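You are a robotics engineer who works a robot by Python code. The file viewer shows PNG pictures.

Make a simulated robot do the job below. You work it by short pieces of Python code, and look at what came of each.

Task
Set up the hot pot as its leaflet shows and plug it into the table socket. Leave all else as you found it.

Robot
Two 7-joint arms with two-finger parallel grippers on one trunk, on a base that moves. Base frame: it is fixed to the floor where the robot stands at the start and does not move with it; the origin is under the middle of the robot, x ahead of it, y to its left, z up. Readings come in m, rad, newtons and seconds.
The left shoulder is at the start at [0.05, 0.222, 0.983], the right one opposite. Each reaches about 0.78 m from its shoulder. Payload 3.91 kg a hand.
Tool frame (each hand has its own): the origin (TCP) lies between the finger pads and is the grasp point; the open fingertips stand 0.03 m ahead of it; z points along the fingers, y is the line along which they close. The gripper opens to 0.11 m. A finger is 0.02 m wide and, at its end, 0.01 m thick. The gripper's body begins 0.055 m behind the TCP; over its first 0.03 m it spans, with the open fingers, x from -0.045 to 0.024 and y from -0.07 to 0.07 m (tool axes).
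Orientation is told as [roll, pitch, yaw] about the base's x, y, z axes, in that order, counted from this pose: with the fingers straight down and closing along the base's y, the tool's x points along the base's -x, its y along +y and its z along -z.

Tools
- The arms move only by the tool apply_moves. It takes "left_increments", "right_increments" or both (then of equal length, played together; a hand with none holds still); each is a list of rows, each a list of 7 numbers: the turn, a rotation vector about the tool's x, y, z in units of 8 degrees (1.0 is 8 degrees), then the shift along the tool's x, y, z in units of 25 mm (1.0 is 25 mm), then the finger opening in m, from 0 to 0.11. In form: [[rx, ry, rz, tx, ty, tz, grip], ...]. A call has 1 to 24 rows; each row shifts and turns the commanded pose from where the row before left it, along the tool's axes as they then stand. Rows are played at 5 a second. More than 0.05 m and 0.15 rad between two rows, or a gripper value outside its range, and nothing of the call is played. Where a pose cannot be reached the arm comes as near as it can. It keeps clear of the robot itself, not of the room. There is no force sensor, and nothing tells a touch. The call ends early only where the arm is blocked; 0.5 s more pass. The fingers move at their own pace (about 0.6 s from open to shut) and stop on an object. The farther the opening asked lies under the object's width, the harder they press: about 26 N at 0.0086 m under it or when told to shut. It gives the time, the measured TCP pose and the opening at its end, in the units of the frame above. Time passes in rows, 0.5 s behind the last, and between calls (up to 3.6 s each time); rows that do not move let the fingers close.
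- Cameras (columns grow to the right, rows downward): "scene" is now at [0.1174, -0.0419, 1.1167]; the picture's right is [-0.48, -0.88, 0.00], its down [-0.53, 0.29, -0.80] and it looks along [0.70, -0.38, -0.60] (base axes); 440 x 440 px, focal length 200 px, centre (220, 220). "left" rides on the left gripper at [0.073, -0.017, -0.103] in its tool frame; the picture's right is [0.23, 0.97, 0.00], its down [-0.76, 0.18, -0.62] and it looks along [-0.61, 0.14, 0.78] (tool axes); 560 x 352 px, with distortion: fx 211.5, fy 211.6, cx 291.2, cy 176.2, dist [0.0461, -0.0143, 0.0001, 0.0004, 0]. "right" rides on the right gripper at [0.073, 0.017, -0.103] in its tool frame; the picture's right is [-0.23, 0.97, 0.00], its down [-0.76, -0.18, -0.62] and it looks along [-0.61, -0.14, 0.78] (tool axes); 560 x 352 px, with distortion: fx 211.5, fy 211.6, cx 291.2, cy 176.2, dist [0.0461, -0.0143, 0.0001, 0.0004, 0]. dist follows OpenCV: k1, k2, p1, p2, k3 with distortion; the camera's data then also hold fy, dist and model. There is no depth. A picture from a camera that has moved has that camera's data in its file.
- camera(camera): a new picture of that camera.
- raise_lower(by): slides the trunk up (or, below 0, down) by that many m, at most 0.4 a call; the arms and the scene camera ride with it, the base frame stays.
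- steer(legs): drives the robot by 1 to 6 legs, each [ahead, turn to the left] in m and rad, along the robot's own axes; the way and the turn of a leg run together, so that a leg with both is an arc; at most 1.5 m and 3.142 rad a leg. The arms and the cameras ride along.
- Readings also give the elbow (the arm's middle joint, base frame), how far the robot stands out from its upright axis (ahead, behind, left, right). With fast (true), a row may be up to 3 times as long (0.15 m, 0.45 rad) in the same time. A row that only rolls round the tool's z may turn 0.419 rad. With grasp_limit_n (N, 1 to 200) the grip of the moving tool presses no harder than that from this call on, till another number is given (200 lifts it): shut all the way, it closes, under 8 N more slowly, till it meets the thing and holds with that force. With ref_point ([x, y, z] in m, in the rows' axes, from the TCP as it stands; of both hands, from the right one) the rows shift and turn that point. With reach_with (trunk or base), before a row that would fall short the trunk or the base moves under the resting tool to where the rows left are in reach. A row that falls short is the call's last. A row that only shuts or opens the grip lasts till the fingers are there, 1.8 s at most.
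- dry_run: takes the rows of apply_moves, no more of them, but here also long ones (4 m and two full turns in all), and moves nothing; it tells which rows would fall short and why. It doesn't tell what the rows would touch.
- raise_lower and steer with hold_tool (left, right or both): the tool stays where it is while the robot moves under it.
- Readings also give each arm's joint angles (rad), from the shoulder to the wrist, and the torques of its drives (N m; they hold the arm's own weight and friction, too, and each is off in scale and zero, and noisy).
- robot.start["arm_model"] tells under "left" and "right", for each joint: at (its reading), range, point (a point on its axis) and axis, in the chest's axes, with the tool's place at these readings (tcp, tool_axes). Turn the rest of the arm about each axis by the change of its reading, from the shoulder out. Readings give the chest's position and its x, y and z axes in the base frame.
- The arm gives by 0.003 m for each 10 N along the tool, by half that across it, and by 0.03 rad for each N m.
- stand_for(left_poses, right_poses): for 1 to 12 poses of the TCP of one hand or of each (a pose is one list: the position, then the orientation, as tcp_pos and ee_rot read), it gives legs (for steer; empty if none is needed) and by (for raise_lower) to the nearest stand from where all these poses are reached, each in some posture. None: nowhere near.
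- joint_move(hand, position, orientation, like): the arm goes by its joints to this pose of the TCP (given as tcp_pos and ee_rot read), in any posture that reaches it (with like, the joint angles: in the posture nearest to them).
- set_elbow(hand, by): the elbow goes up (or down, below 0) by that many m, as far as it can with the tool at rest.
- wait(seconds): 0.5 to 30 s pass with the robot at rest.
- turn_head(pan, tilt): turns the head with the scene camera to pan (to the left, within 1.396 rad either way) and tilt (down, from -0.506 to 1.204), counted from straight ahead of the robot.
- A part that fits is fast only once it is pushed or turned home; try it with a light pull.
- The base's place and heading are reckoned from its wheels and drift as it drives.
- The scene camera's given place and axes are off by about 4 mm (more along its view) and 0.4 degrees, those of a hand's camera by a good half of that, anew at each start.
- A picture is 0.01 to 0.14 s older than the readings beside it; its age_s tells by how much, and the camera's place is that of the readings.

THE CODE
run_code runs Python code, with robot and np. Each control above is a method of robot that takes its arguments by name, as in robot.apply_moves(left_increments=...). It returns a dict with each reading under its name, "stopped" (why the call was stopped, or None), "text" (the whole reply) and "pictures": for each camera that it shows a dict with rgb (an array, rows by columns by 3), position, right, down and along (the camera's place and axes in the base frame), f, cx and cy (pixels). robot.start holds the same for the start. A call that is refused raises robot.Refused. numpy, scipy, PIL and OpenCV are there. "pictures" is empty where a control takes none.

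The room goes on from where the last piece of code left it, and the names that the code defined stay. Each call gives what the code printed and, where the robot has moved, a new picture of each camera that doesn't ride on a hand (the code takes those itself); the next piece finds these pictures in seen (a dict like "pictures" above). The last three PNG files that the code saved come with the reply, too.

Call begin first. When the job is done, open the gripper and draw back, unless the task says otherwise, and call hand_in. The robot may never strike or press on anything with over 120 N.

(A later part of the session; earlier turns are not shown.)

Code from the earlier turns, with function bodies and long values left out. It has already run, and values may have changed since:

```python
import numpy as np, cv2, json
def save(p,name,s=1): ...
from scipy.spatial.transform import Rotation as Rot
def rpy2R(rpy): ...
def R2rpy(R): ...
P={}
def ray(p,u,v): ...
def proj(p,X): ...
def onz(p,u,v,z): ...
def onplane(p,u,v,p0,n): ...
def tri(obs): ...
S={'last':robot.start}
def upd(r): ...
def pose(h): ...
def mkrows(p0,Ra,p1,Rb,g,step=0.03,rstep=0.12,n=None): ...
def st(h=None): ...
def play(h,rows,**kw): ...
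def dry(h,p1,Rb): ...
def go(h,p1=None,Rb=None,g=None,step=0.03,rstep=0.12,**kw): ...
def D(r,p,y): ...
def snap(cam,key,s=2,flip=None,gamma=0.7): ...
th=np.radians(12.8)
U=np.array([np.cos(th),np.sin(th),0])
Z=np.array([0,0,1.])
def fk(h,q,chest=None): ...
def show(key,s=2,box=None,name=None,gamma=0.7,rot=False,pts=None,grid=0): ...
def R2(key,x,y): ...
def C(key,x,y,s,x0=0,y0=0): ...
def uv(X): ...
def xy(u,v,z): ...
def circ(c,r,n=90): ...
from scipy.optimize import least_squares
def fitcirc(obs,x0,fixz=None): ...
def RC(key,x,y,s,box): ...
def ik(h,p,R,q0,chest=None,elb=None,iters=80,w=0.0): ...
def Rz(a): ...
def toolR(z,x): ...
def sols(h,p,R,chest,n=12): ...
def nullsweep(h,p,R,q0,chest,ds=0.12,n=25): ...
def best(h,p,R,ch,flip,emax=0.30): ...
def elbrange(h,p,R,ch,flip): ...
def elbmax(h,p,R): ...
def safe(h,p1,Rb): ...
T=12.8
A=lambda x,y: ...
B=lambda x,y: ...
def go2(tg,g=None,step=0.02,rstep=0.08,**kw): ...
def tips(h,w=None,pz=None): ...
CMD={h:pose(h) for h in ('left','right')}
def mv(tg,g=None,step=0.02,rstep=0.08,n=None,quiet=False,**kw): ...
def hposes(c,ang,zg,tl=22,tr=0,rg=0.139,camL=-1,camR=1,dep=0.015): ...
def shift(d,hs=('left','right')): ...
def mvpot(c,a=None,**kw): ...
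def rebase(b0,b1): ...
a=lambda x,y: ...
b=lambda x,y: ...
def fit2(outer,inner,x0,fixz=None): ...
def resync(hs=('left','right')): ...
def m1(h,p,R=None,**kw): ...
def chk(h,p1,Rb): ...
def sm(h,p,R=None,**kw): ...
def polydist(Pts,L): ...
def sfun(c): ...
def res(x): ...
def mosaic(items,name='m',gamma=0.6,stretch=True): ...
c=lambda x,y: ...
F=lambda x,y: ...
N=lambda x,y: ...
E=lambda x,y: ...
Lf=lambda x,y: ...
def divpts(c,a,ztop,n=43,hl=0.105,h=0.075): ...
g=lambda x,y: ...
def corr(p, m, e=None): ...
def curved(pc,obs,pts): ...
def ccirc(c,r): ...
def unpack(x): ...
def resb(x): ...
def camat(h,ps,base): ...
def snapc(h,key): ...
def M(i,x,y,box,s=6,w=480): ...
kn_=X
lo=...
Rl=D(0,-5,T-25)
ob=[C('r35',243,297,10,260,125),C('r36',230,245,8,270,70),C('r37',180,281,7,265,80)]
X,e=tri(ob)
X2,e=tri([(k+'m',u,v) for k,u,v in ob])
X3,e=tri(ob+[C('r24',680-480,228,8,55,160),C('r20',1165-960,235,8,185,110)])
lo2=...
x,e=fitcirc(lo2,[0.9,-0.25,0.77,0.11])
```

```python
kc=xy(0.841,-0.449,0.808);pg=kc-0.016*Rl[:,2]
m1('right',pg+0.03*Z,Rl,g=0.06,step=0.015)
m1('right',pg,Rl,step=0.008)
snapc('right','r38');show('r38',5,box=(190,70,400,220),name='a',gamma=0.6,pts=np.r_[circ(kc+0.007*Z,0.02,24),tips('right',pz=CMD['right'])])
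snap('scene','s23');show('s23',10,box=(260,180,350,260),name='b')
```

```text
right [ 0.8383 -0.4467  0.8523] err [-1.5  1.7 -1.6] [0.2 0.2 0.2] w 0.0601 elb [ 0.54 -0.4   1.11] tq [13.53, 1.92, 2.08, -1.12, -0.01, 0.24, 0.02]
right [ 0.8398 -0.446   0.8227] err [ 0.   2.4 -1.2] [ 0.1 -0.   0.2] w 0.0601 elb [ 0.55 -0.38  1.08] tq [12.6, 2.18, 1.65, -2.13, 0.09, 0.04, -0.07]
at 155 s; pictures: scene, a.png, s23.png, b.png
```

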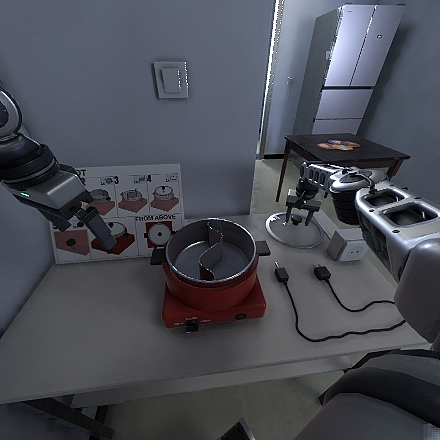

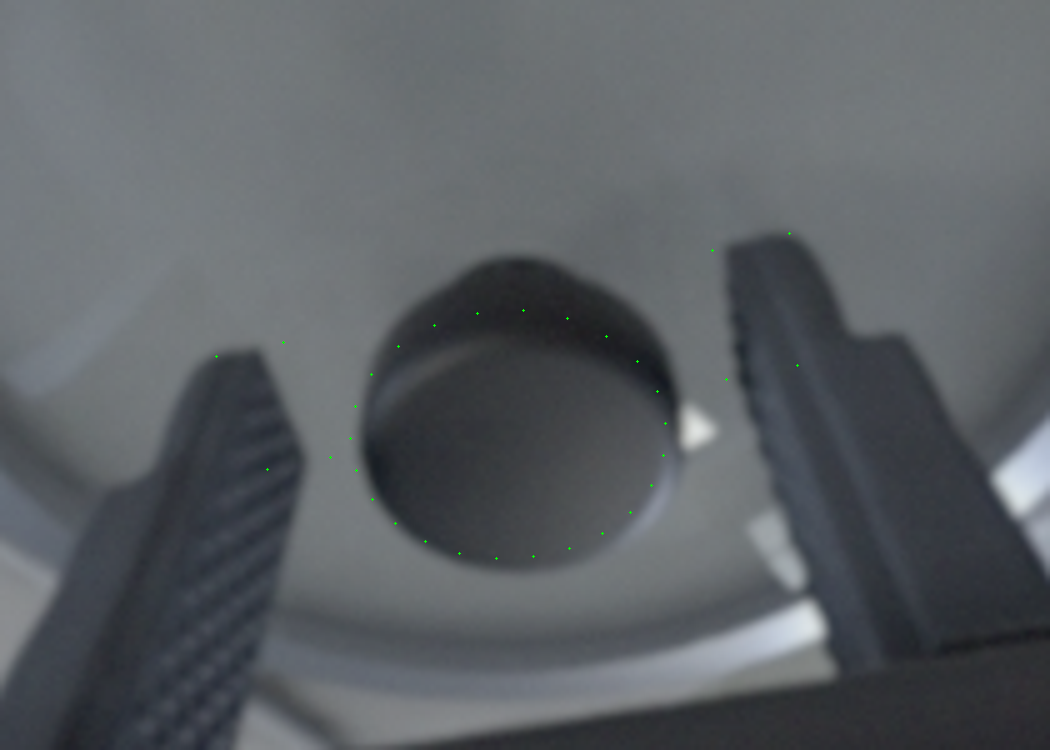

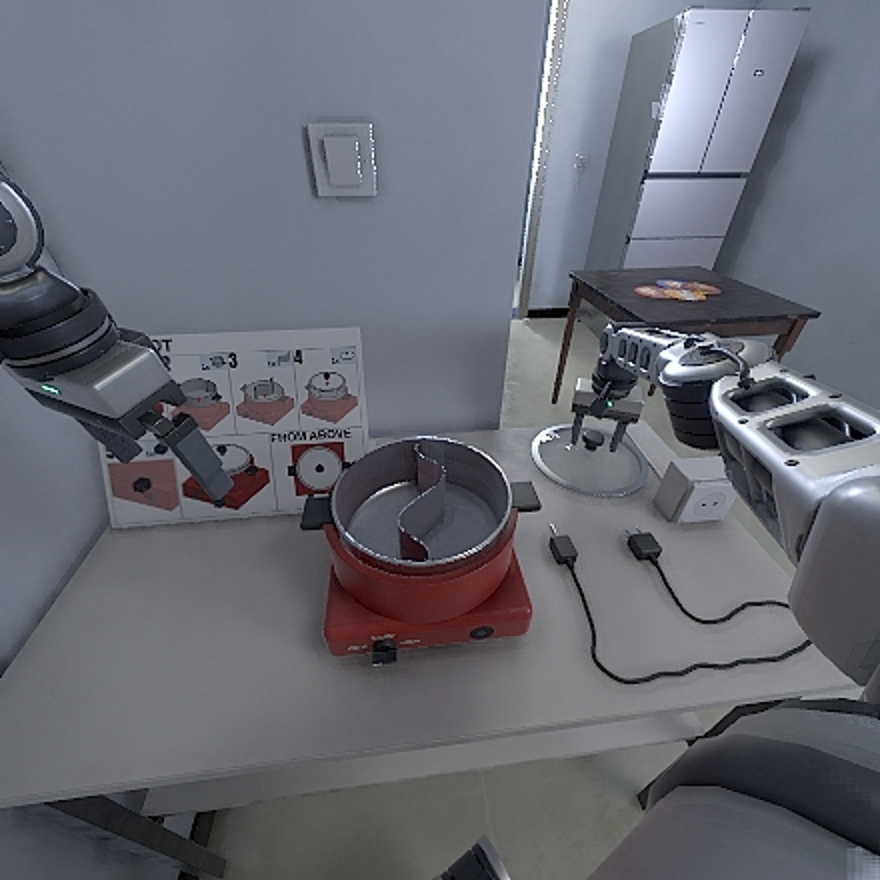

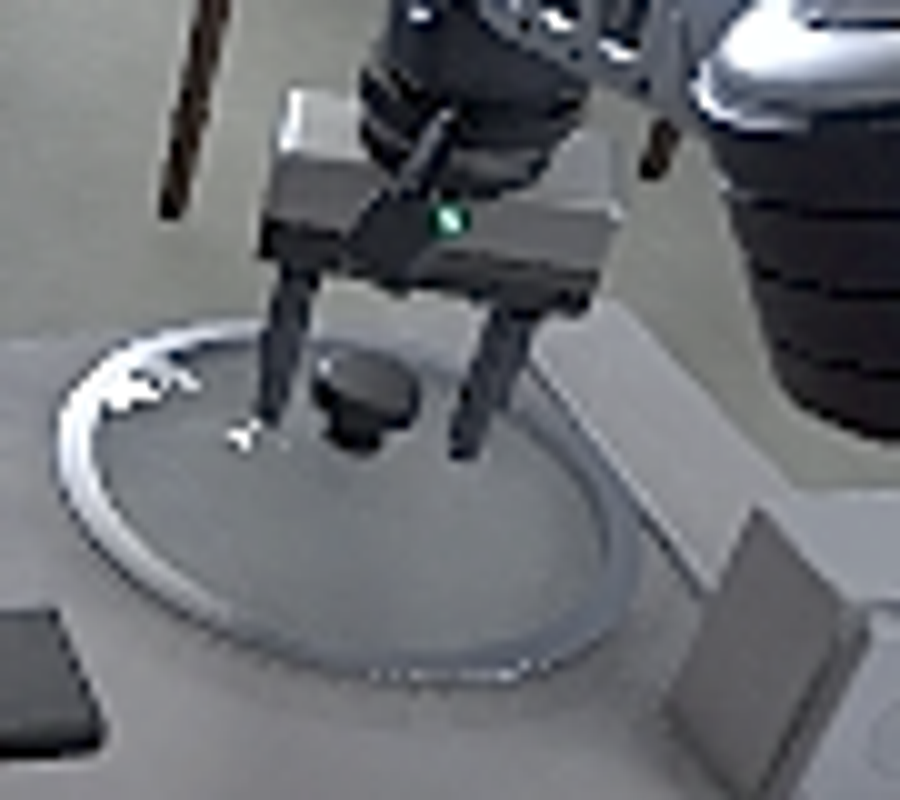

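```python
pg=pg+Rl@np.array([-0.001,0.002,0])
m1('right',pg,Rl)
m1('right',pg,Rl,g=0.0,n=1)
snapc('right','r39')
m1('right',pg+0.025*Z,Rl,step=0.006)
snapc('right','r40')
mosaic([('r39',(130,0,440,220),2,None),('r40',(130,0,440,220),2,None)],'a',stretch=False)
snap('scene','s24');show('s24',10,box=(260,180,350,260),name='b')
```

```text
right [ 0.8402 -0.4457  0.8242] err [-1.3  1.3  0.2] [0.2 0.3 0. ] w 0.0601 elb [ 0.55 -0.37  1.08] tq [13.89, 3.03, 1.14, -1.56, -0.07, 0.13, 0.01]
right [ 0.8419 -0.4449  0.8241] err [0.4 2.2 0.1] [0.2 0.1 0.1] w 0.039 elb [ 0.55 -0.37  1.08] tq [13.26, 2.57, 1.21, -2.44, -0.1, -0.17, -0.04]
right [ 0.8416 -0.4447  0.8495] err [0.1 2.3 0.5] [0.1 0.1 0.1] w 0.039 elb [ 0.55 -0.39  1.11] tq [14.81, 1.5, 2.54, -3.04, -0.05, 0.12, -0.07]
at 158 s; pictures: scene, a.png, s24.png, b.png
```

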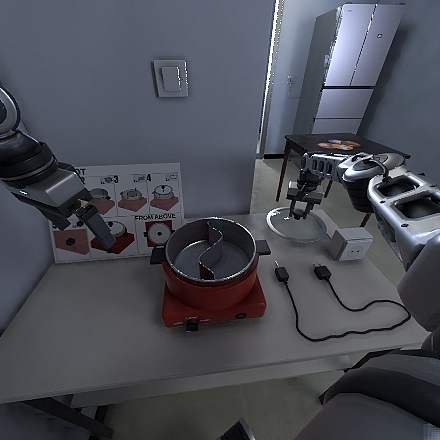

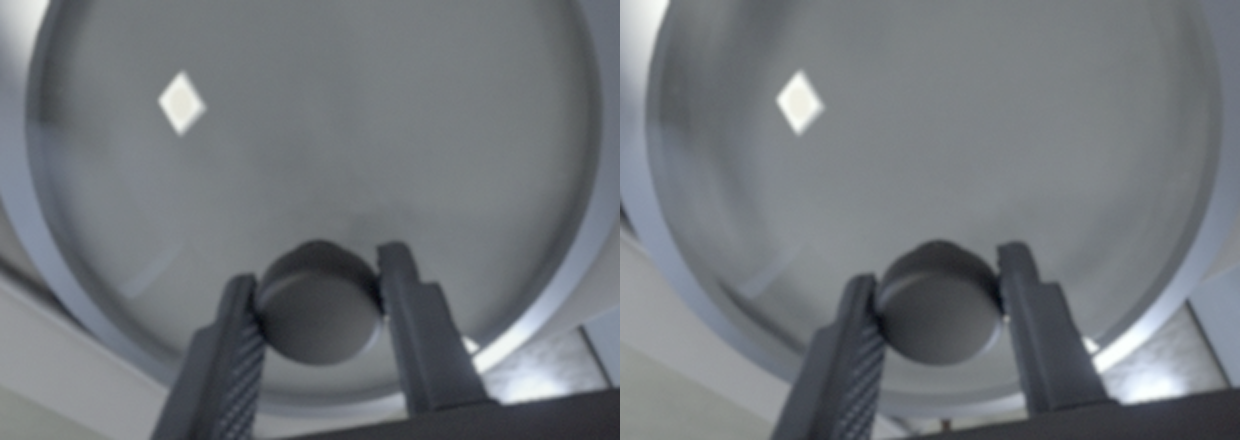

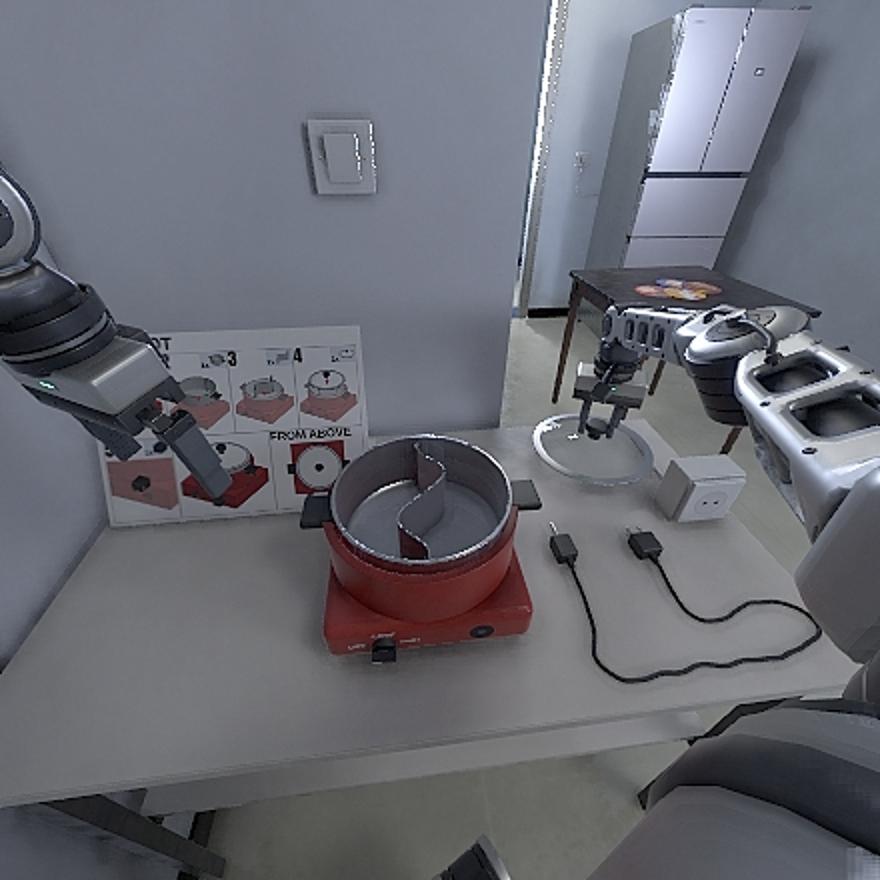

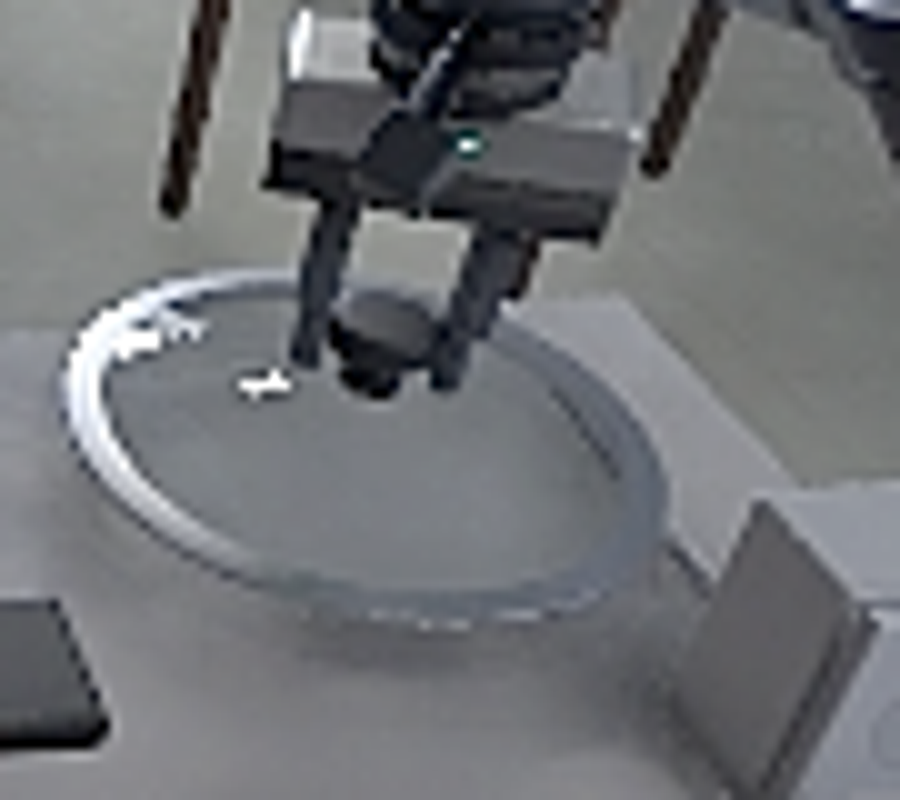

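```python
off=Rl@np.array([-0.001,0,0.016]);off[2]=0
m1('right',pg+0.205*Z,Rl,step=0.02)
pl_=xy(0.6227,-0.1058,1.029)-off
sm('right',pl_,Rl,step=0.018)
m1('right',pl_-0.025*Z,Rl,step=0.008)
snapc('right','r41');show('r41',2.5,box=(40,0,540,230),name='a',gamma=0.6,pts=circ(xy(0.6227,-0.1058,0.92),0.112,60))
snap('scene','s25');show('s25',7,box=(135,170,290,310),name='b')
snap('left','l16');show('l16',5,box=(30,60,280,220),rot=True,name='c')
```

```text
right [ 0.8397 -0.4444  1.0301] err [-1.8  2.6  1.1] [0.1 0.1 0.1] w 0.039 elb [ 0.54 -0.4   1.19] tq [14.31, -3.82, 2.98, -1.13, 0.07, 0.28, -0.04]
right [ 0.6212 -0.1044  1.0293] err [0.7 0.4 0.3] [0.2 0.2 0.1] w 0.039 elb [ 0.53 -0.37  1.25] tq [14.26, -1.09, 7.22, -1.55, 0.0, -0.07, -0.01]
right [ 0.619  -0.1037  1.0051] err [-1.5  1.1  1.1] [0.2 0.2 0. ] w 0.039 elb [ 0.54 -0.37  1.24] tq [13.4, -1.41, 6.61, -1.45, -0.18, 0.08, -0.02]
at 166 s; pictures: scene, b.png, l16.png, c.png
```

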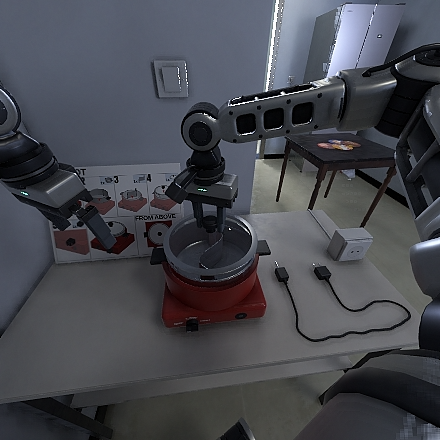

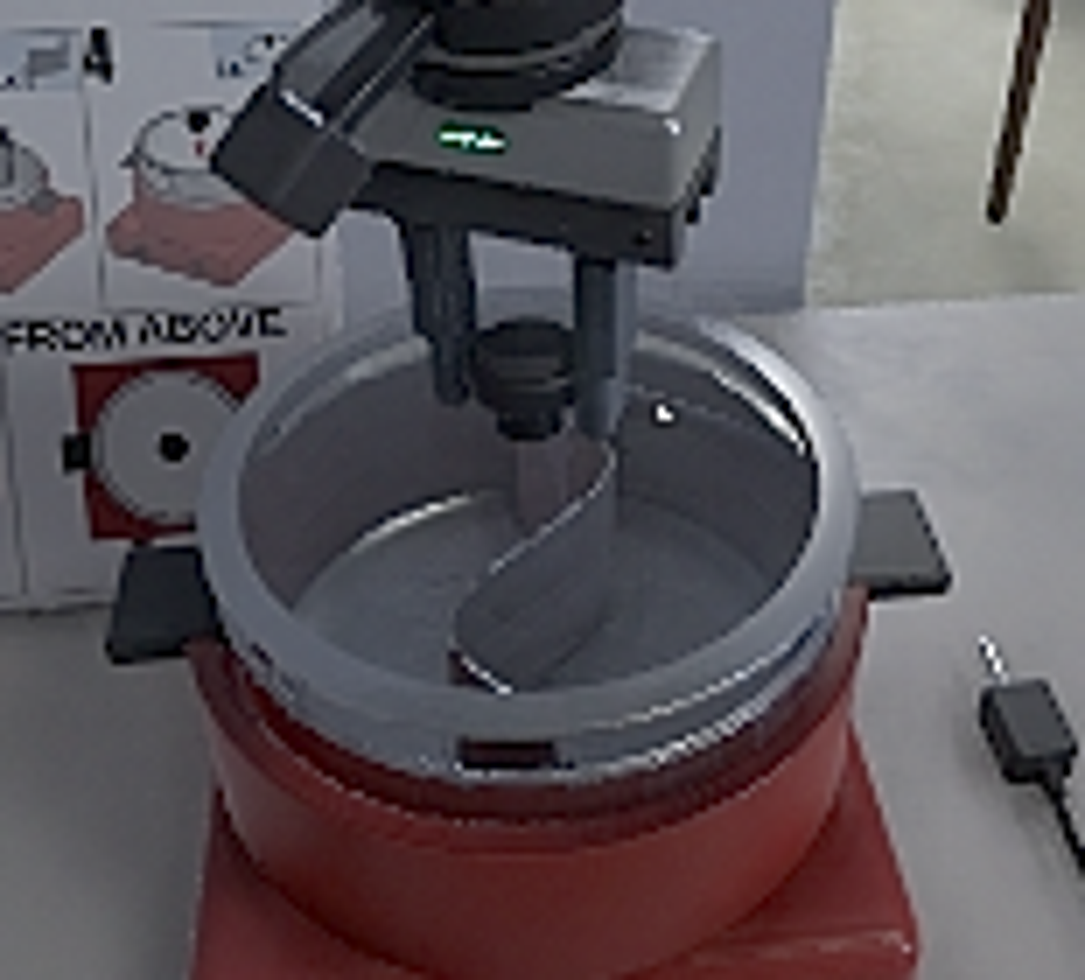

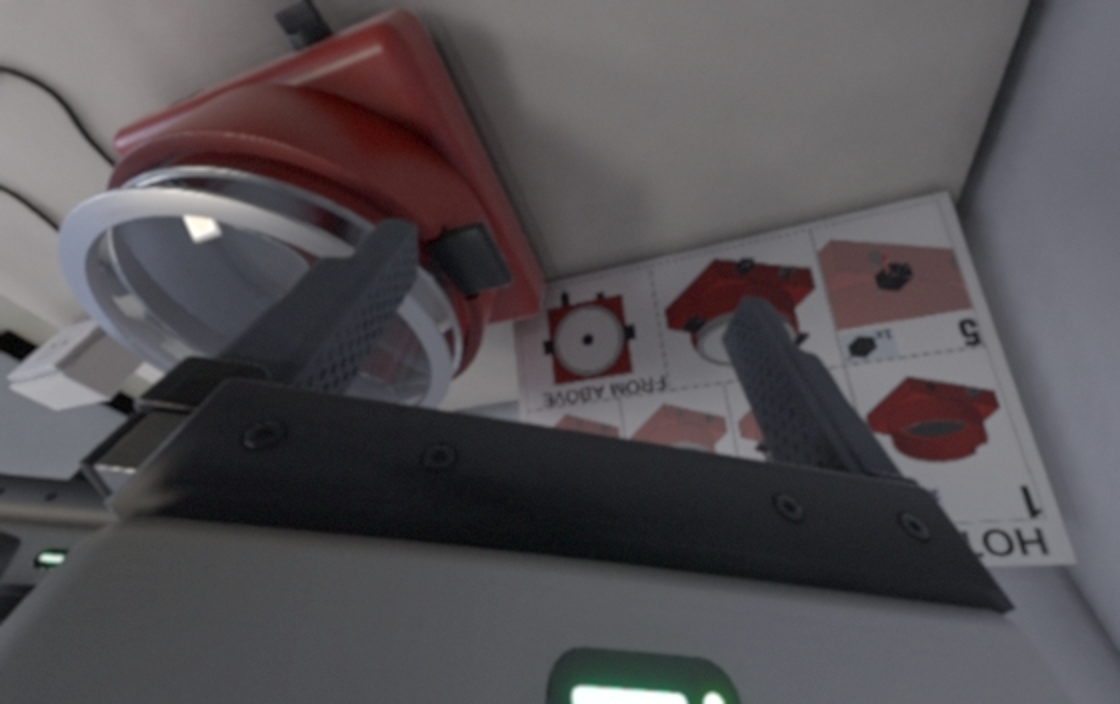

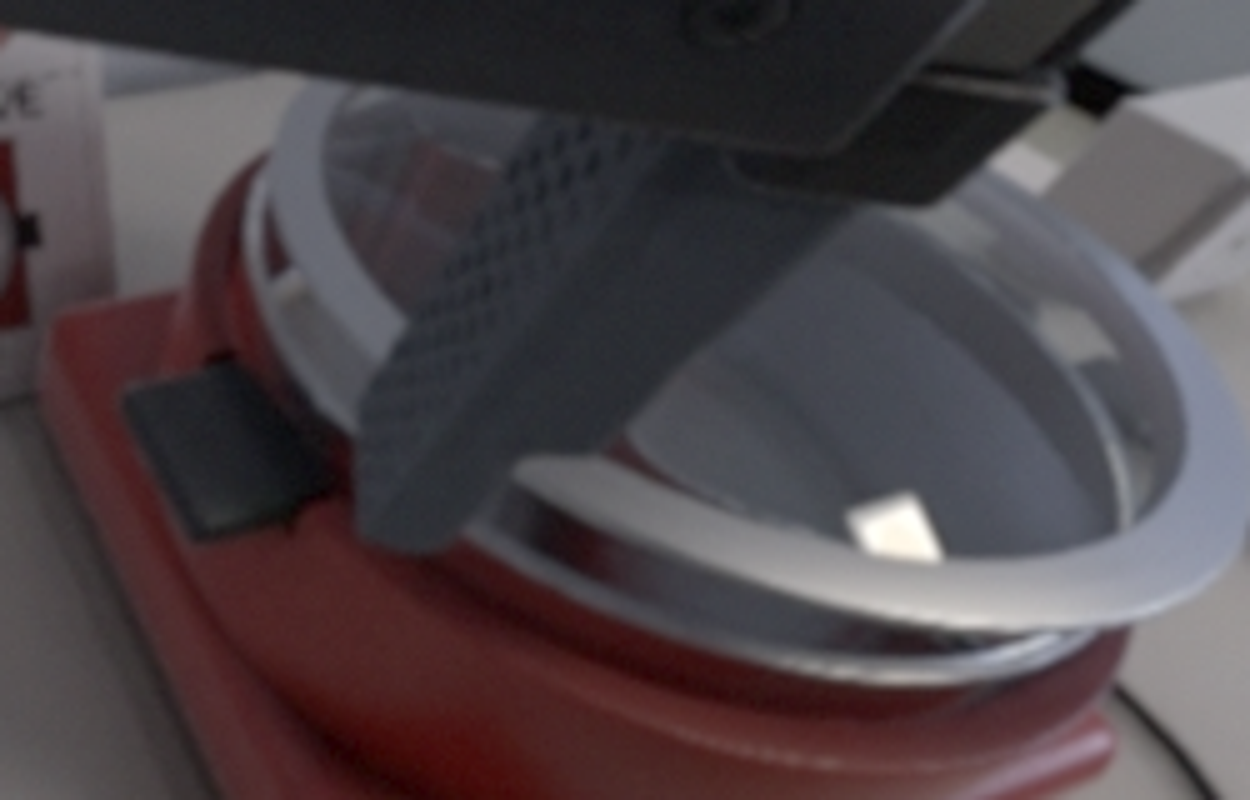

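```python
lb=(30,60,280,220)
rimo=[C('s25',x,y,7,135+0.4,150-0.4) for x,y in [(211,715),(230,635),(300,555),(400,508),(640,490),(720,520),(800,590),(847,680),(835,765),(770,860),(660,915),(530,935),(400,912),(290,858),(228,785)]]+[RC('l16',x,y,5,lb) for x,y in [(240,230),(255,175),(300,125),(262,320),(330,425),(500,560),(650,635),(800,675),(950,685),(1060,655),(1125,580),(1137,500),(1115,420),(1060,345)]]
lido=[C('s25',x,y,7,135,170) for x,y in [(197,530),(215,450),(280,375),(380,325),(700,318),(790,375),(845,450),(861,520),(840,600),(770,680),(660,725),(520,742),(400,722),(290,668),(220,595)]]+[RC('l16',x,y,5,lb) for x,y in [(268,170),(285,105),(275,240),(320,320),(380,385),(520,480),(650,550),(800,603),(950,628),(1080,628),(1180,595),(1245,540),(1245,420),(1200,335),(1130,265),(1040,200)]]
for n,o in (('rim',rimo),('lid',lido)):
    s=least_squares(lambda y:curved(P,o,ccirc(xy(0.622+y[0]/1e3,-0.105+y[1]/1e3,0.93+y[2]/1e3),0.112+y[3]/1e3)),np.zeros(4));print(n,np.array([0.622,-0.105,0.93,0.112])+s.x/1e3,np.sqrt((s.fun**2).mean()))
show('r41',2.5,box=(40,0,540,230),name='a',gamma=0.6,pts=circ(xy(0.6227,-0.1058,0.92),0.112,60))
```

```text
rim [ 0.6241 -0.1092  0.9162  0.1134] 1.2204958223626916
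lid [ 0.6214 -0.1093  0.9443  0.114 ] 1.6380030465266777
at 166 s; pictures: a.png
```

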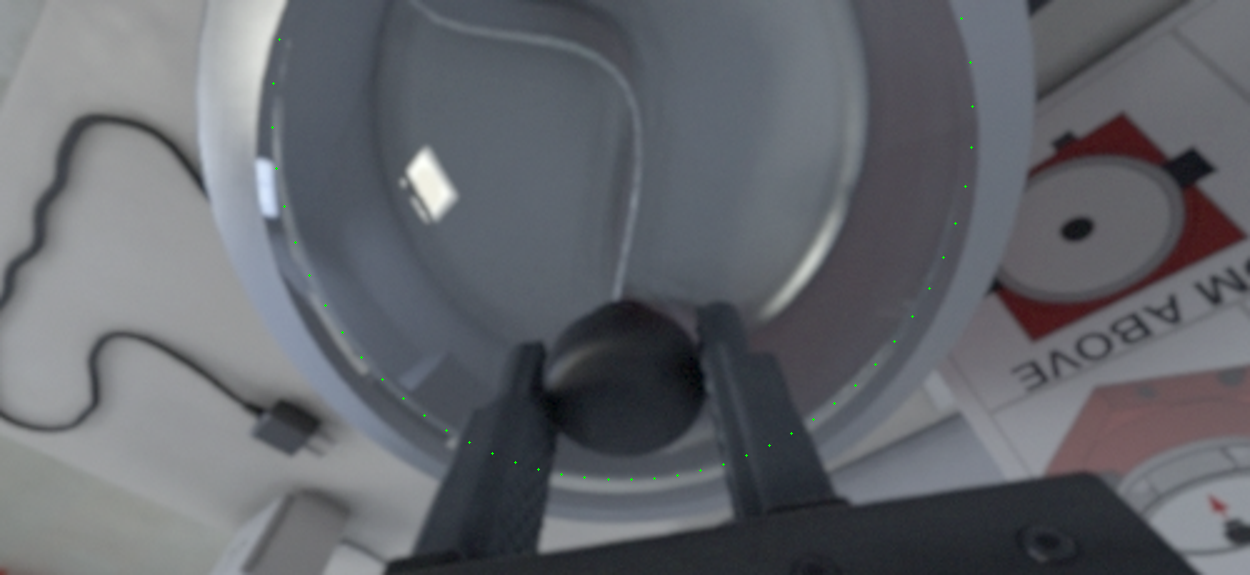

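```python
pl_=pl_+0.002*U
for z in (0.994,0.989,0.985,0.982,0.980,0.978,0.976,0.974,0.972,0.970,0.968):
    r=m1('right',[pl_[0],pl_[1],z],Rl,step=0.004)
    if r['right_joint torques'][0]<11.3 and r['right_joint torques'][2]<5.6 or r['right_tcp_pos'][2]-z>0.0035: break
snapc('right','r42');show('r42',2.5,box=(40,0,540,230),name='a',gamma=0.6)
P['s26']=robot.camera(camera='scene')['pictures']['scene'];show('s26',7,box=(135,170,290,310),name='b')
P['l17']=robot.camera(camera='left')['pictures']['left'];show('l17',5,box=(30,60,280,220),rot=True,name='c')
```

```text
right [ 0.6223 -0.103   0.9936] err [-0.2  1.8 -0.4] [0.2 0.2 0.1] w 0.039 elb [ 0.54 -0.37  1.24] tq [13.62, -1.16, 6.83, -1.84, -0.17, 0.11, -0.08]
right [ 0.6218 -0.1034  0.9891] err [-0.7  1.4  0.1] [0.1 0.  0.1] w 0.039 elb [ 0.54 -0.37  1.23] tq [13.53, -1.62, 6.62, -1.34, -0.16, 0.07, -0.01]
right [ 0.6235 -0.1028  0.987 ] err [1. 2. 2.] [0.1 0.  0.1] w 0.039 elb [ 0.54 -0.37  1.24] tq [13.7, -1.69, 6.62, -1.73, -0.17, 0.06, -0.07]
right [ 0.6225 -0.1022  0.9817] err [ 0.   2.6 -0.3] [0.1 0.  0.1] w 0.039 elb [ 0.54 -0.37  1.23] tq [13.71, -1.33, 6.96, -1.47, -0.18, 0.11, -0.03]
right [ 0.6216 -0.1029  0.9792] err [-1.   1.9 -0.8] [ 0.2  0.1 -0. ] w 0.039 elb [ 0.54 -0.37  1.23] tq [13.75, -1.03, 6.89, -1.44, -0.16, 0.08, -0.02]
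right [ 0.6213 -0.1044  0.9796] err [-1.2  0.3  1.6] [ 0.3 -0.   0.1] w 0.039 elb [ 0.54 -0.37  1.23] tq [12.06, -1.7, 5.64, -1.38, 0.13, -0.02, -0.12]
right [ 0.6213 -0.1044  0.9796] err [-1.2  0.3  3.6] [ 0.3 -0.   0.1] w 0.039 elb [ 0.54 -0.37  1.23] tq [10.2, -2.12, 4.77, -0.75, 0.03, 0.23, -0.06]
at 171 s; pictures: scene, a.png, b.png, c.png
```

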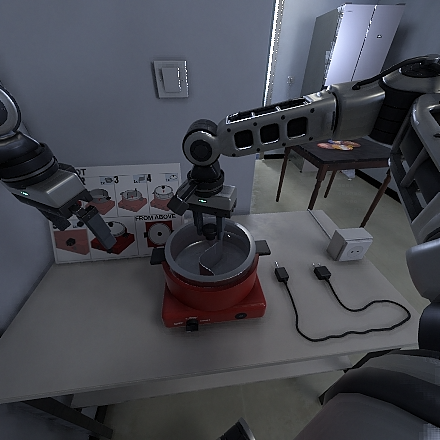

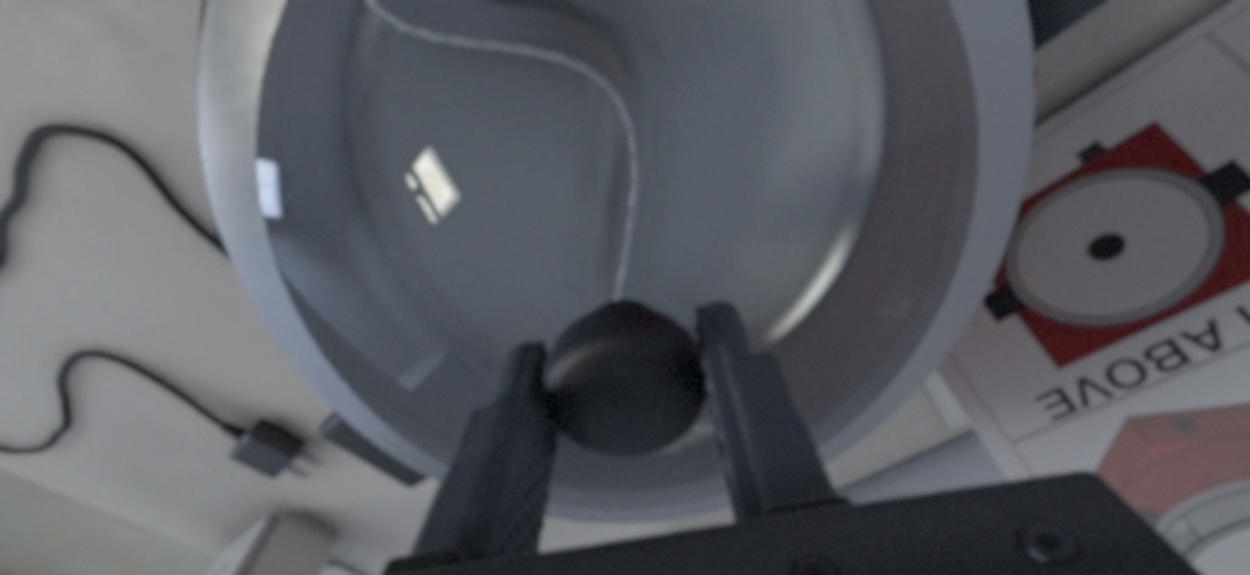

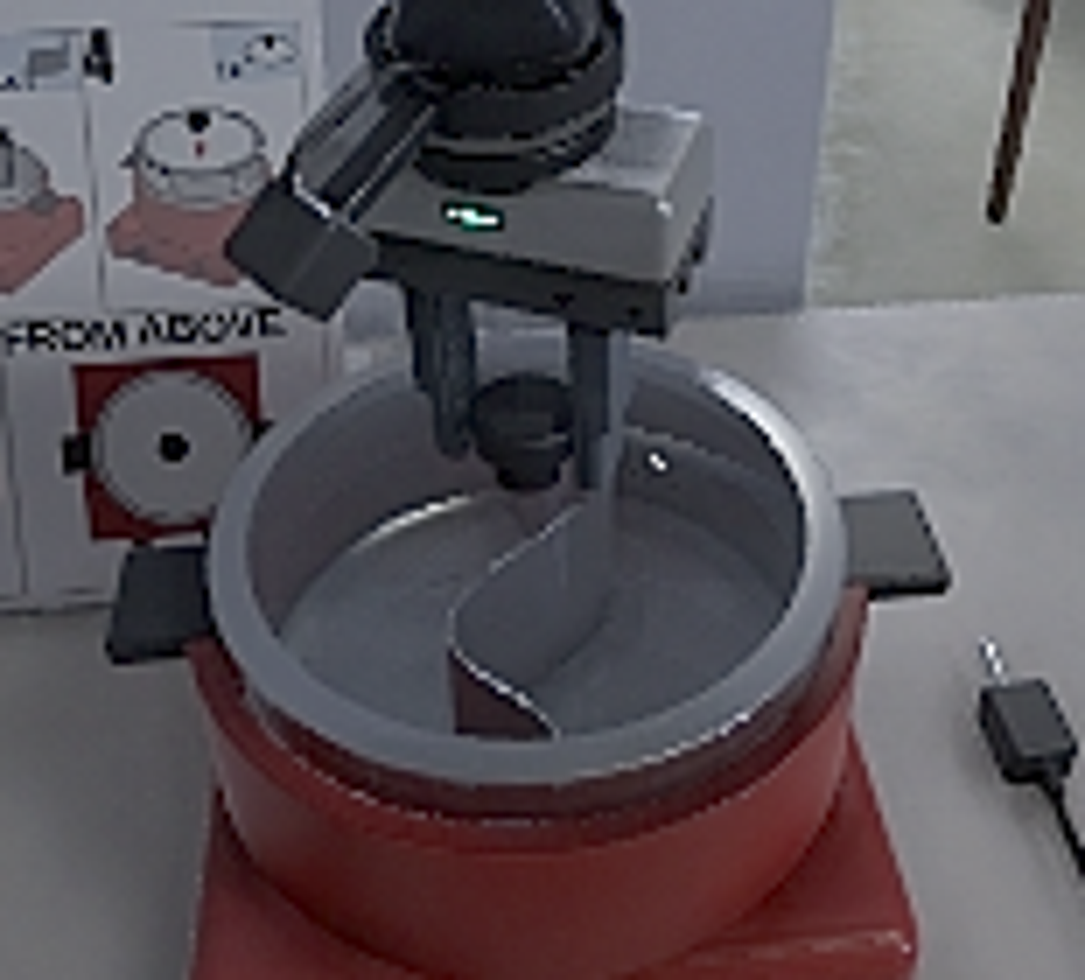

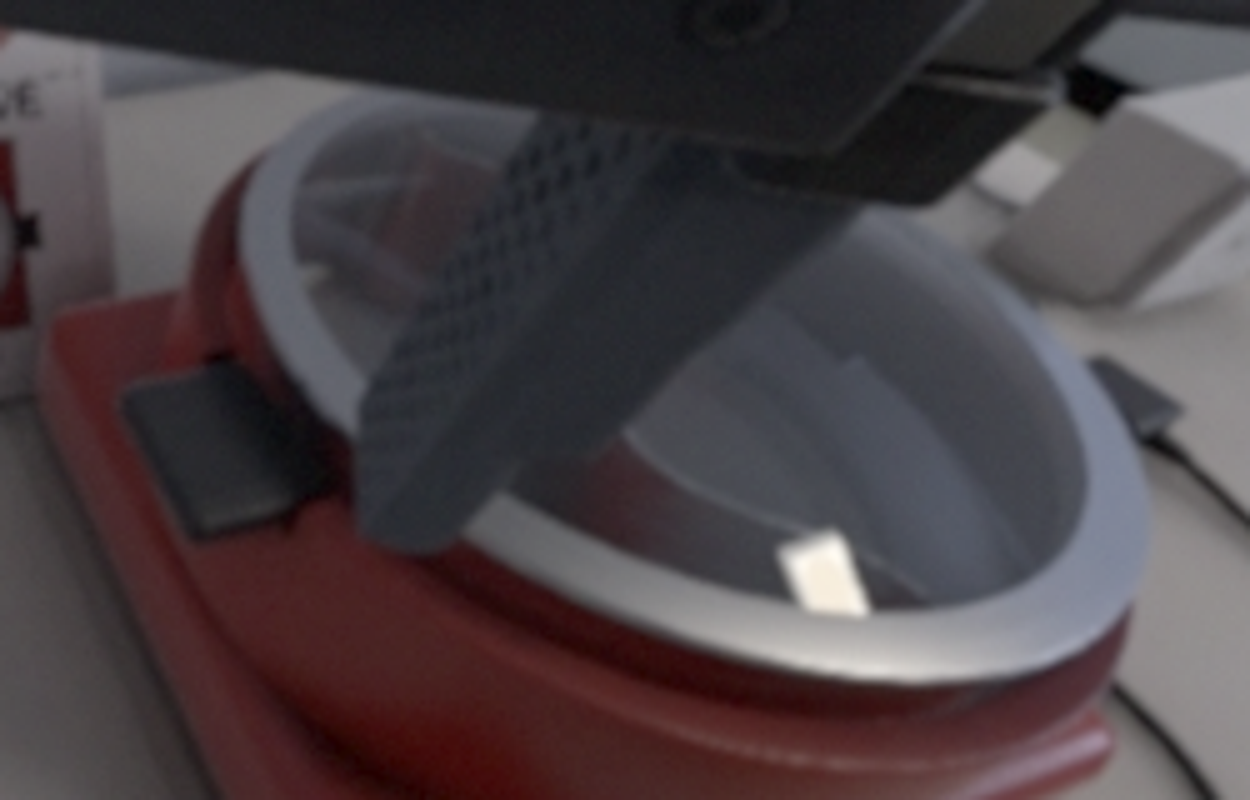

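```python
m1('right',[pl_[0],pl_[1],0.9785],Rl)
m1('right',[pl_[0],pl_[1],0.9785],Rl,g=0.07,n=1)
m1('right',[pl_[0],pl_[1],1.06],Rl,step=0.02)
snapc('right','r43');show('r43',2.5,box=(40,0,540,230),name='a',gamma=0.6)
sm('right',xy(0.60,-0.36,1.03),D(0,0,T),step=0.03)
P['s27']=robot.camera(camera='scene')['pictures']['scene'];show('s27',5,box=(135,170,420,360),name='b')
snapc('right','r44');show('r44',2,name='c',gamma=0.6,rot=True)
```

```text
right [ 0.6227 -0.1023  0.9794] err [0.2 2.5 0.9] [ 0.3 -0.   0.1] w 0.039 elb [ 0.54 -0.37  1.23] tq [11.96, -1.84, 5.58, -1.38, -0.01, 0.12, -0.03]
right [ 0.6225 -0.1035  0.9794] err [0.  1.3 0.9] [ 0.3 -0.   0.1] w 0.0699 elb [ 0.54 -0.37  1.23] tq [11.75, -1.58, 5.44, -0.67, -0.03, 0.02, 0.01]
right [ 0.6219 -0.1036  1.0608] err [-0.6  1.2  0.8] [ 0.4 -0.1  0.1] w 0.0699 elb [ 0.53 -0.38  1.26] tq [11.51, -2.46, 5.43, -2.43, -0.03, 0.02, -0.06]
right [ 0.5985 -0.3568  1.0311] err [-1.5  3.2  1.1] [-0.1 -0.3  0. ] w 0.0699 elb [ 0.4  -0.55  1.13] tq [4.5, -6.11, 5.09, 0.31, -0.07, 0.11, 0.01]
at 175 s; pictures: scene, a.png, b.png, c.png
```

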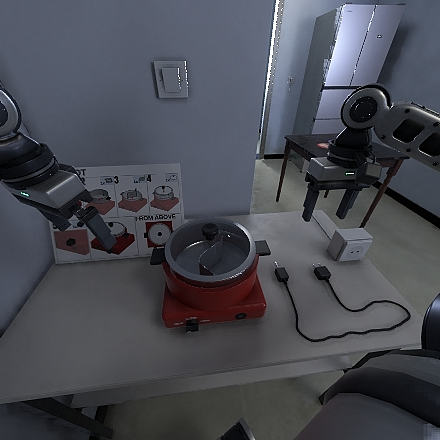

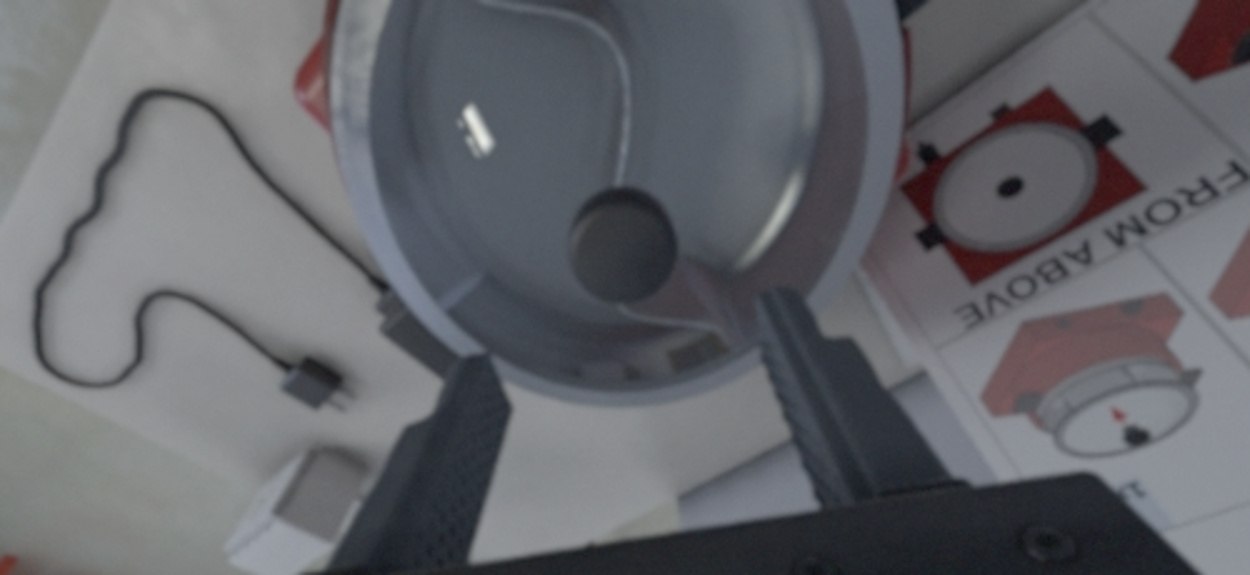

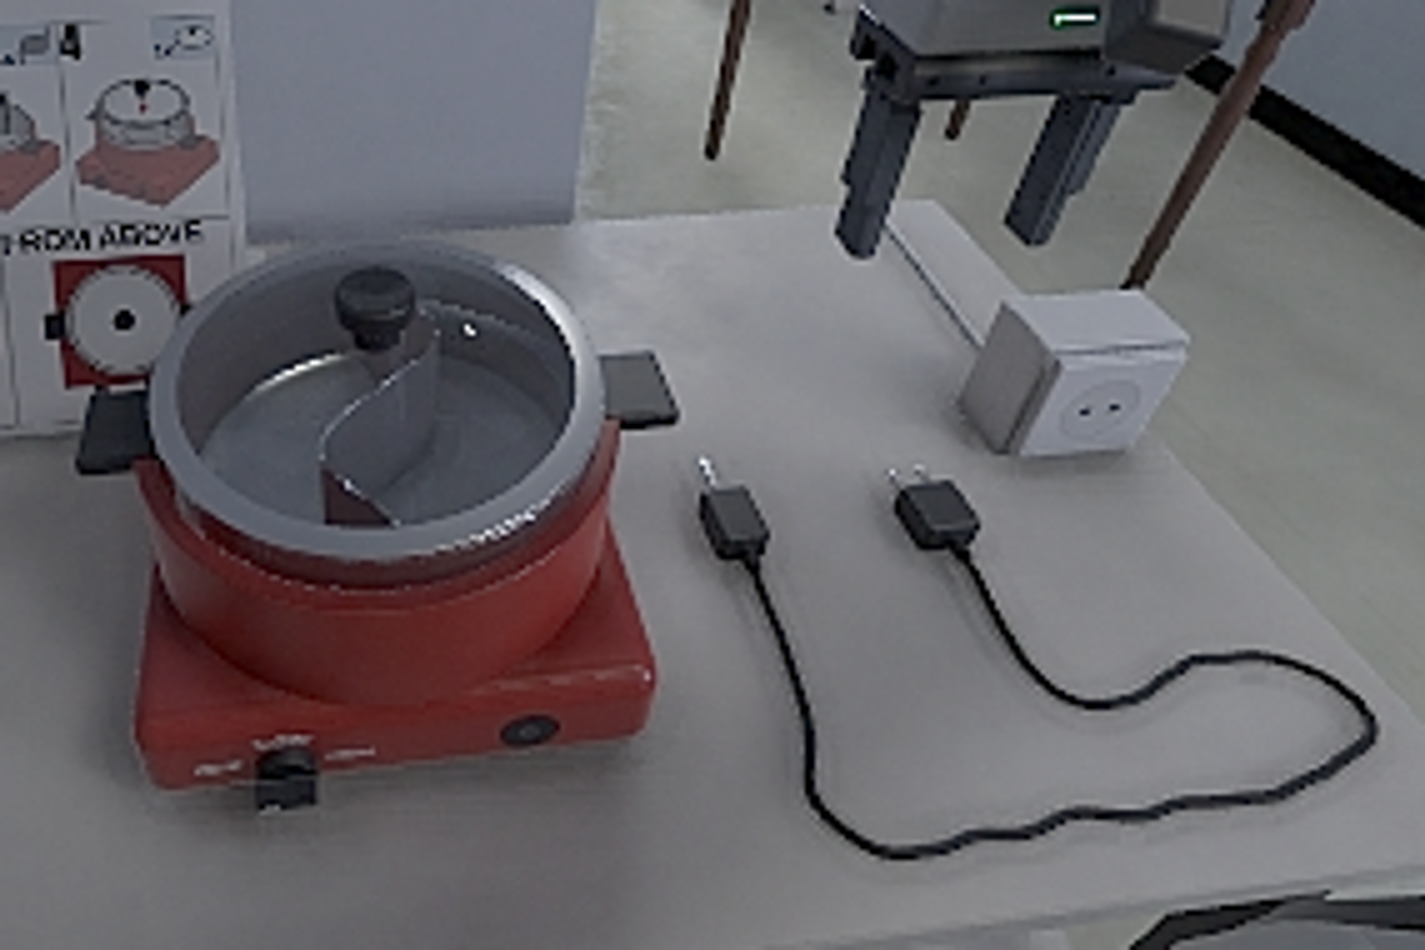

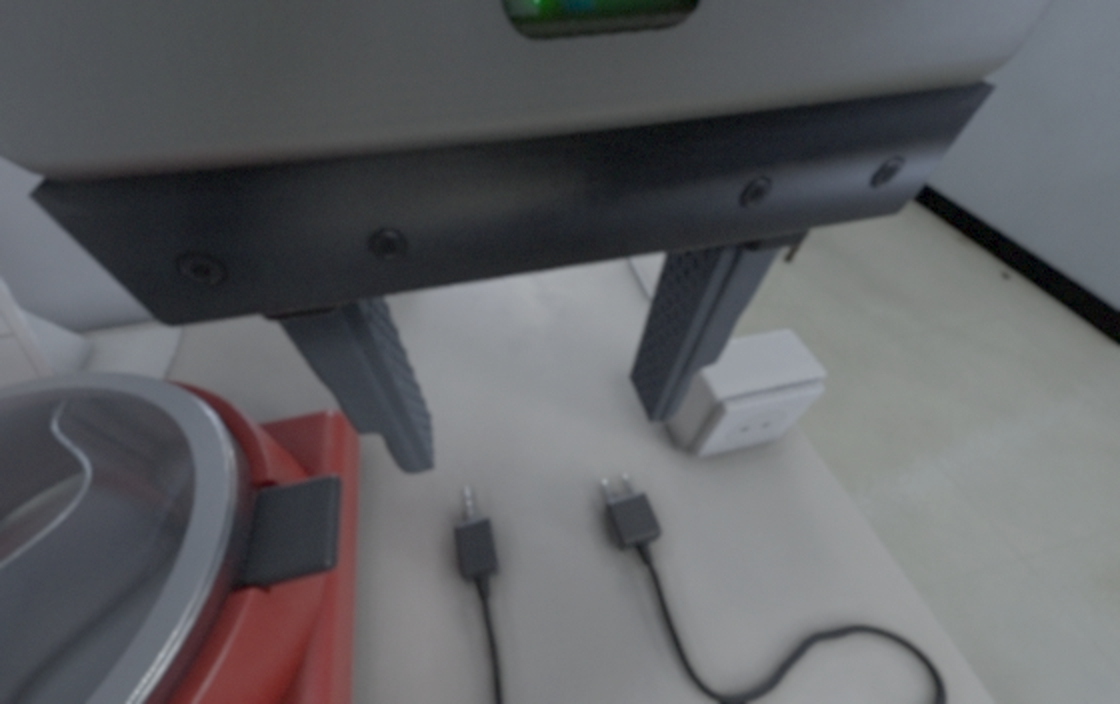

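```python
sm('left',xy(0.55,0.10,1.08),step=0.03);sm('right',xy(0.60,-0.34,1.07),step=0.03)
b0=S['last']['robot x, y, heading']
r=upd(robot.steer(legs=[[0,float(th-b0[2])],[-0.17,0],[0,float(np.radians(-68))],[0.196,0],[0,float(np.radians(68))]]));b1=r['robot x, y, heading']
f,d=rebase(b0,b1);st();print(uv(np.r_[b1[:2],0]),np.degrees(b1[2]))
for h in CMD: print(h,uv(pose(h)[0]),uv(pose(h)[0]-CMD[h][0])*1000,np.degrees(Rot.from_matrix(pose(h)[1]@CMD[h][1].T).as_rotvec()))
upd(robot.turn_head(pan=0.0,tilt=0.7));snap('scene','s28',2.5)
```

```text
left [0.549  0.0995 1.0803] err [-1.  -0.5  0.3] [-0.2 -0.1 -0. ] w 0.1099 elb [0.31 0.3  1.23] tq [13.7, 1.86, 4.75, -1.6, 0.12, 0.1, -0.04]
right [ 0.5996 -0.3394  1.0692] err [-0.4  0.6 -0.8] [-0.2 -0.3 -0.1] w 0.0699 elb [ 0.42 -0.54  1.15] tq [5.51, -5.83, 5.26, -0.19, 0.08, 0.16, -0.03]
left pos [ 0.5442 -0.1635  1.0783] rpy [ -0.2 -10.2 -43.2] w 0.1099 q [1.897, 0.305, -1.567, 1.51, 1.833, -1.515, 0.26] tq [13.8, 1.47, 4.77, -1.82, 0.05, 0.05, 0.04] elb [0.3545, 0.0918, 1.2227]
right pos [ 0.4927 -0.6032  1.069 ] rpy [  0.    0.1 -13.2] w 0.0699 q [2.325, 1.55, -1.888, 1.981, 1.772, -1.963, 0.909] tq [5.74, -5.41, 5.35, -0.43, 0.04, 0.11, -0.06] elb [0.2734, -0.7543, 1.1478]
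t 187.2 stopped None chest [0.096, -0.2605, 1.1331] base [0.0978, -0.2615, 0.207]
[ 0.0374 -0.2767  0.    ] 11.86022635920804
left [ 0.4945 -0.28    1.0783] [-0.9493 -0.235  -1.7   ] [-0.2593 -0.0291 -0.0762]
right [ 0.3468 -0.6974  1.069 ] [-0.9687 -0.0943 -1.    ] [ 0.0262  0.1116 -0.0803]
at 189 s; pictures: scene, s28.png
```

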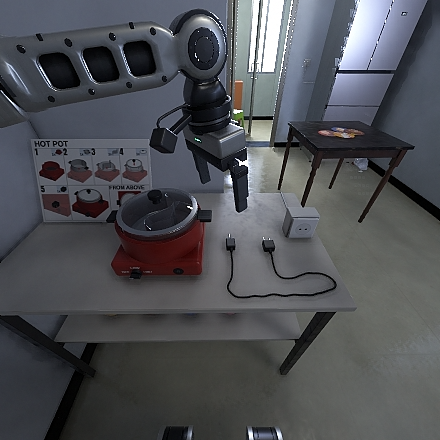

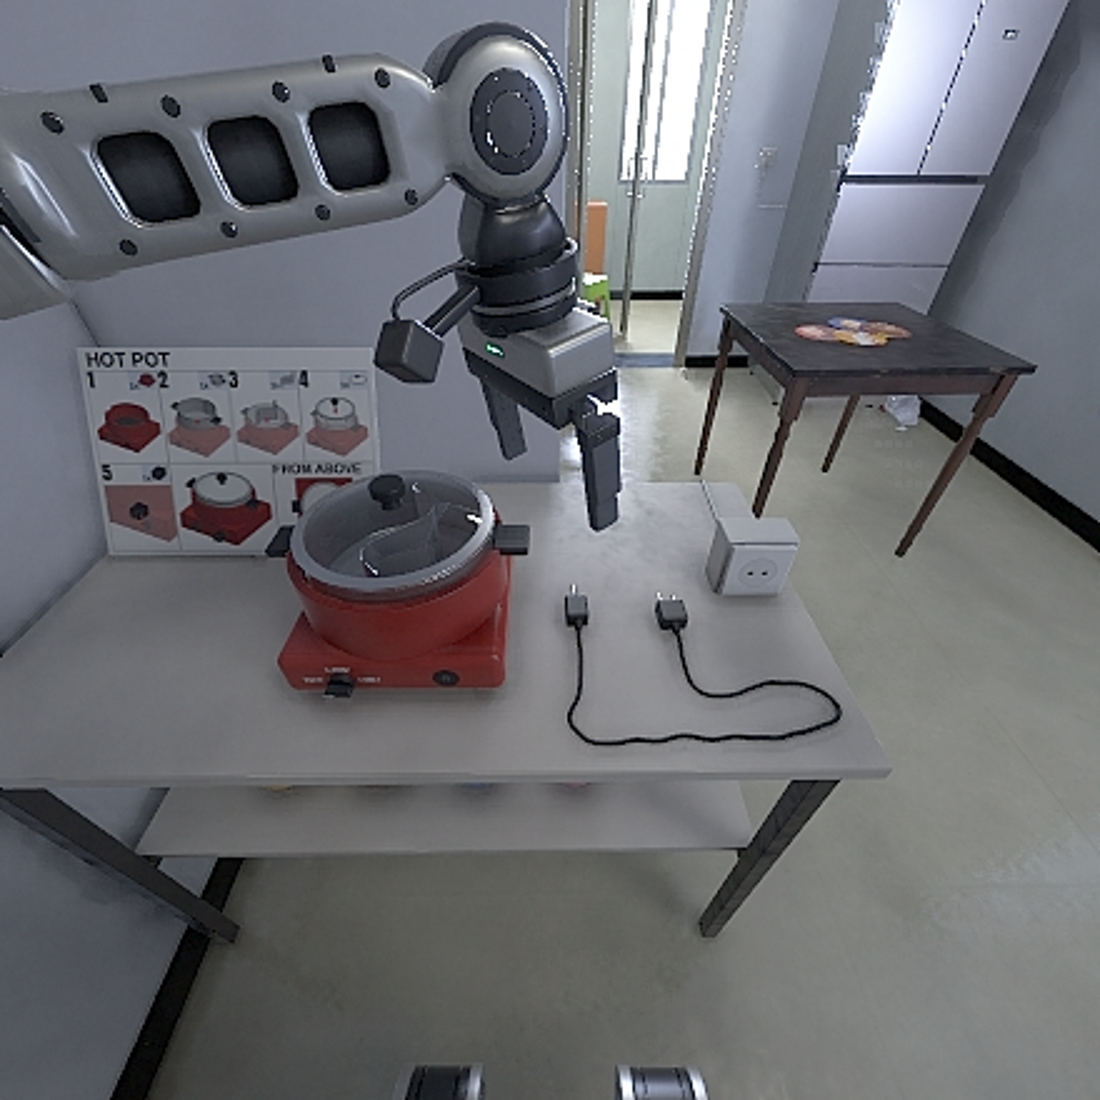

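```python
sm('left',xy(0.42,0.06,1.05),D(0,-20,T-60),step=0.03,rstep=0.12)
Rp=D(0,-25,T)
sm('right',xy(0.42,-0.40,0.98),Rp,g=0.07,step=0.035,rstep=0.12)
sm('right',xy(0.41,-0.225,0.86),step=0.03);snapc('right','i0')
sm('right',xy(0.44,-0.168,0.835),step=0.02);snapc('right','i1')
sm('right',xy(0.43,-0.12,0.89),step=0.02);snapc('right','i2')
st('right')
for k in ('i0','i1','i2'): show(k,2,rot=True,gamma=0.6)
```

```text
left [0.4196 0.06   1.0494] err [-0.4  0.  -0.6] [-0.2 -0.2 -0.2] w 0.1099 elb [0.14 0.24 1.15] tq [6.51, -0.32, 4.69, -0.2, 0.21, 0.28, 0.06]
right [ 0.4194 -0.4001  0.9805] err [-0.6 -0.1  0.5] [ 0.1 -0.1 -0.3] w 0.0699 elb [ 0.3  -0.67  1.23] tq [10.58, -0.23, 5.21, -0.5, -0.43, 0.14, 0.0]
right [ 0.4091 -0.2251  0.8614] err [-0.9 -0.1  1.4] [ 0.1 -0.1 -0.3] w 0.0699 elb [ 0.38 -0.48  1.15] tq [12.76, 0.82, 5.44, 0.51, -0.41, 0.0, 0.01]
right [ 0.4388 -0.1659  0.8373] err [-1.2  2.1  2.3] [ 0.1  0.  -0.2] w 0.0699 elb [ 0.37 -0.43  1.13] tq [12.69, 0.52, 5.45, 0.58, -0.43, 0.06, -0.01]
right [ 0.43   -0.1196  0.8915] err [-0.   0.4  1.5] [ 0.2 -0.2 -0.2] w 0.0699 elb [ 0.36 -0.39  1.14] tq [11.56, 0.83, 5.39, 0.02, -0.44, 0.08, 0.04]
right pos [ 0.4458 -0.0214  0.8915] rpy [  0.2 -25.2  12.5] w 0.0699 q [1.611, -0.3, -1.859, 1.422, 1.21, -1.36, 1.808] tq [11.56, 0.83, 5.39, 0.02, -0.44, 0.08, 0.04] elb [0.4424, -0.3038, 1.1445]
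t 198.3 stopped None chest [0.0953, -0.2616, 1.1397] base [0.0978, -0.2615, 0.207]
at 198 s; pictures: scene, i0.png, i1.png, i2.png
```

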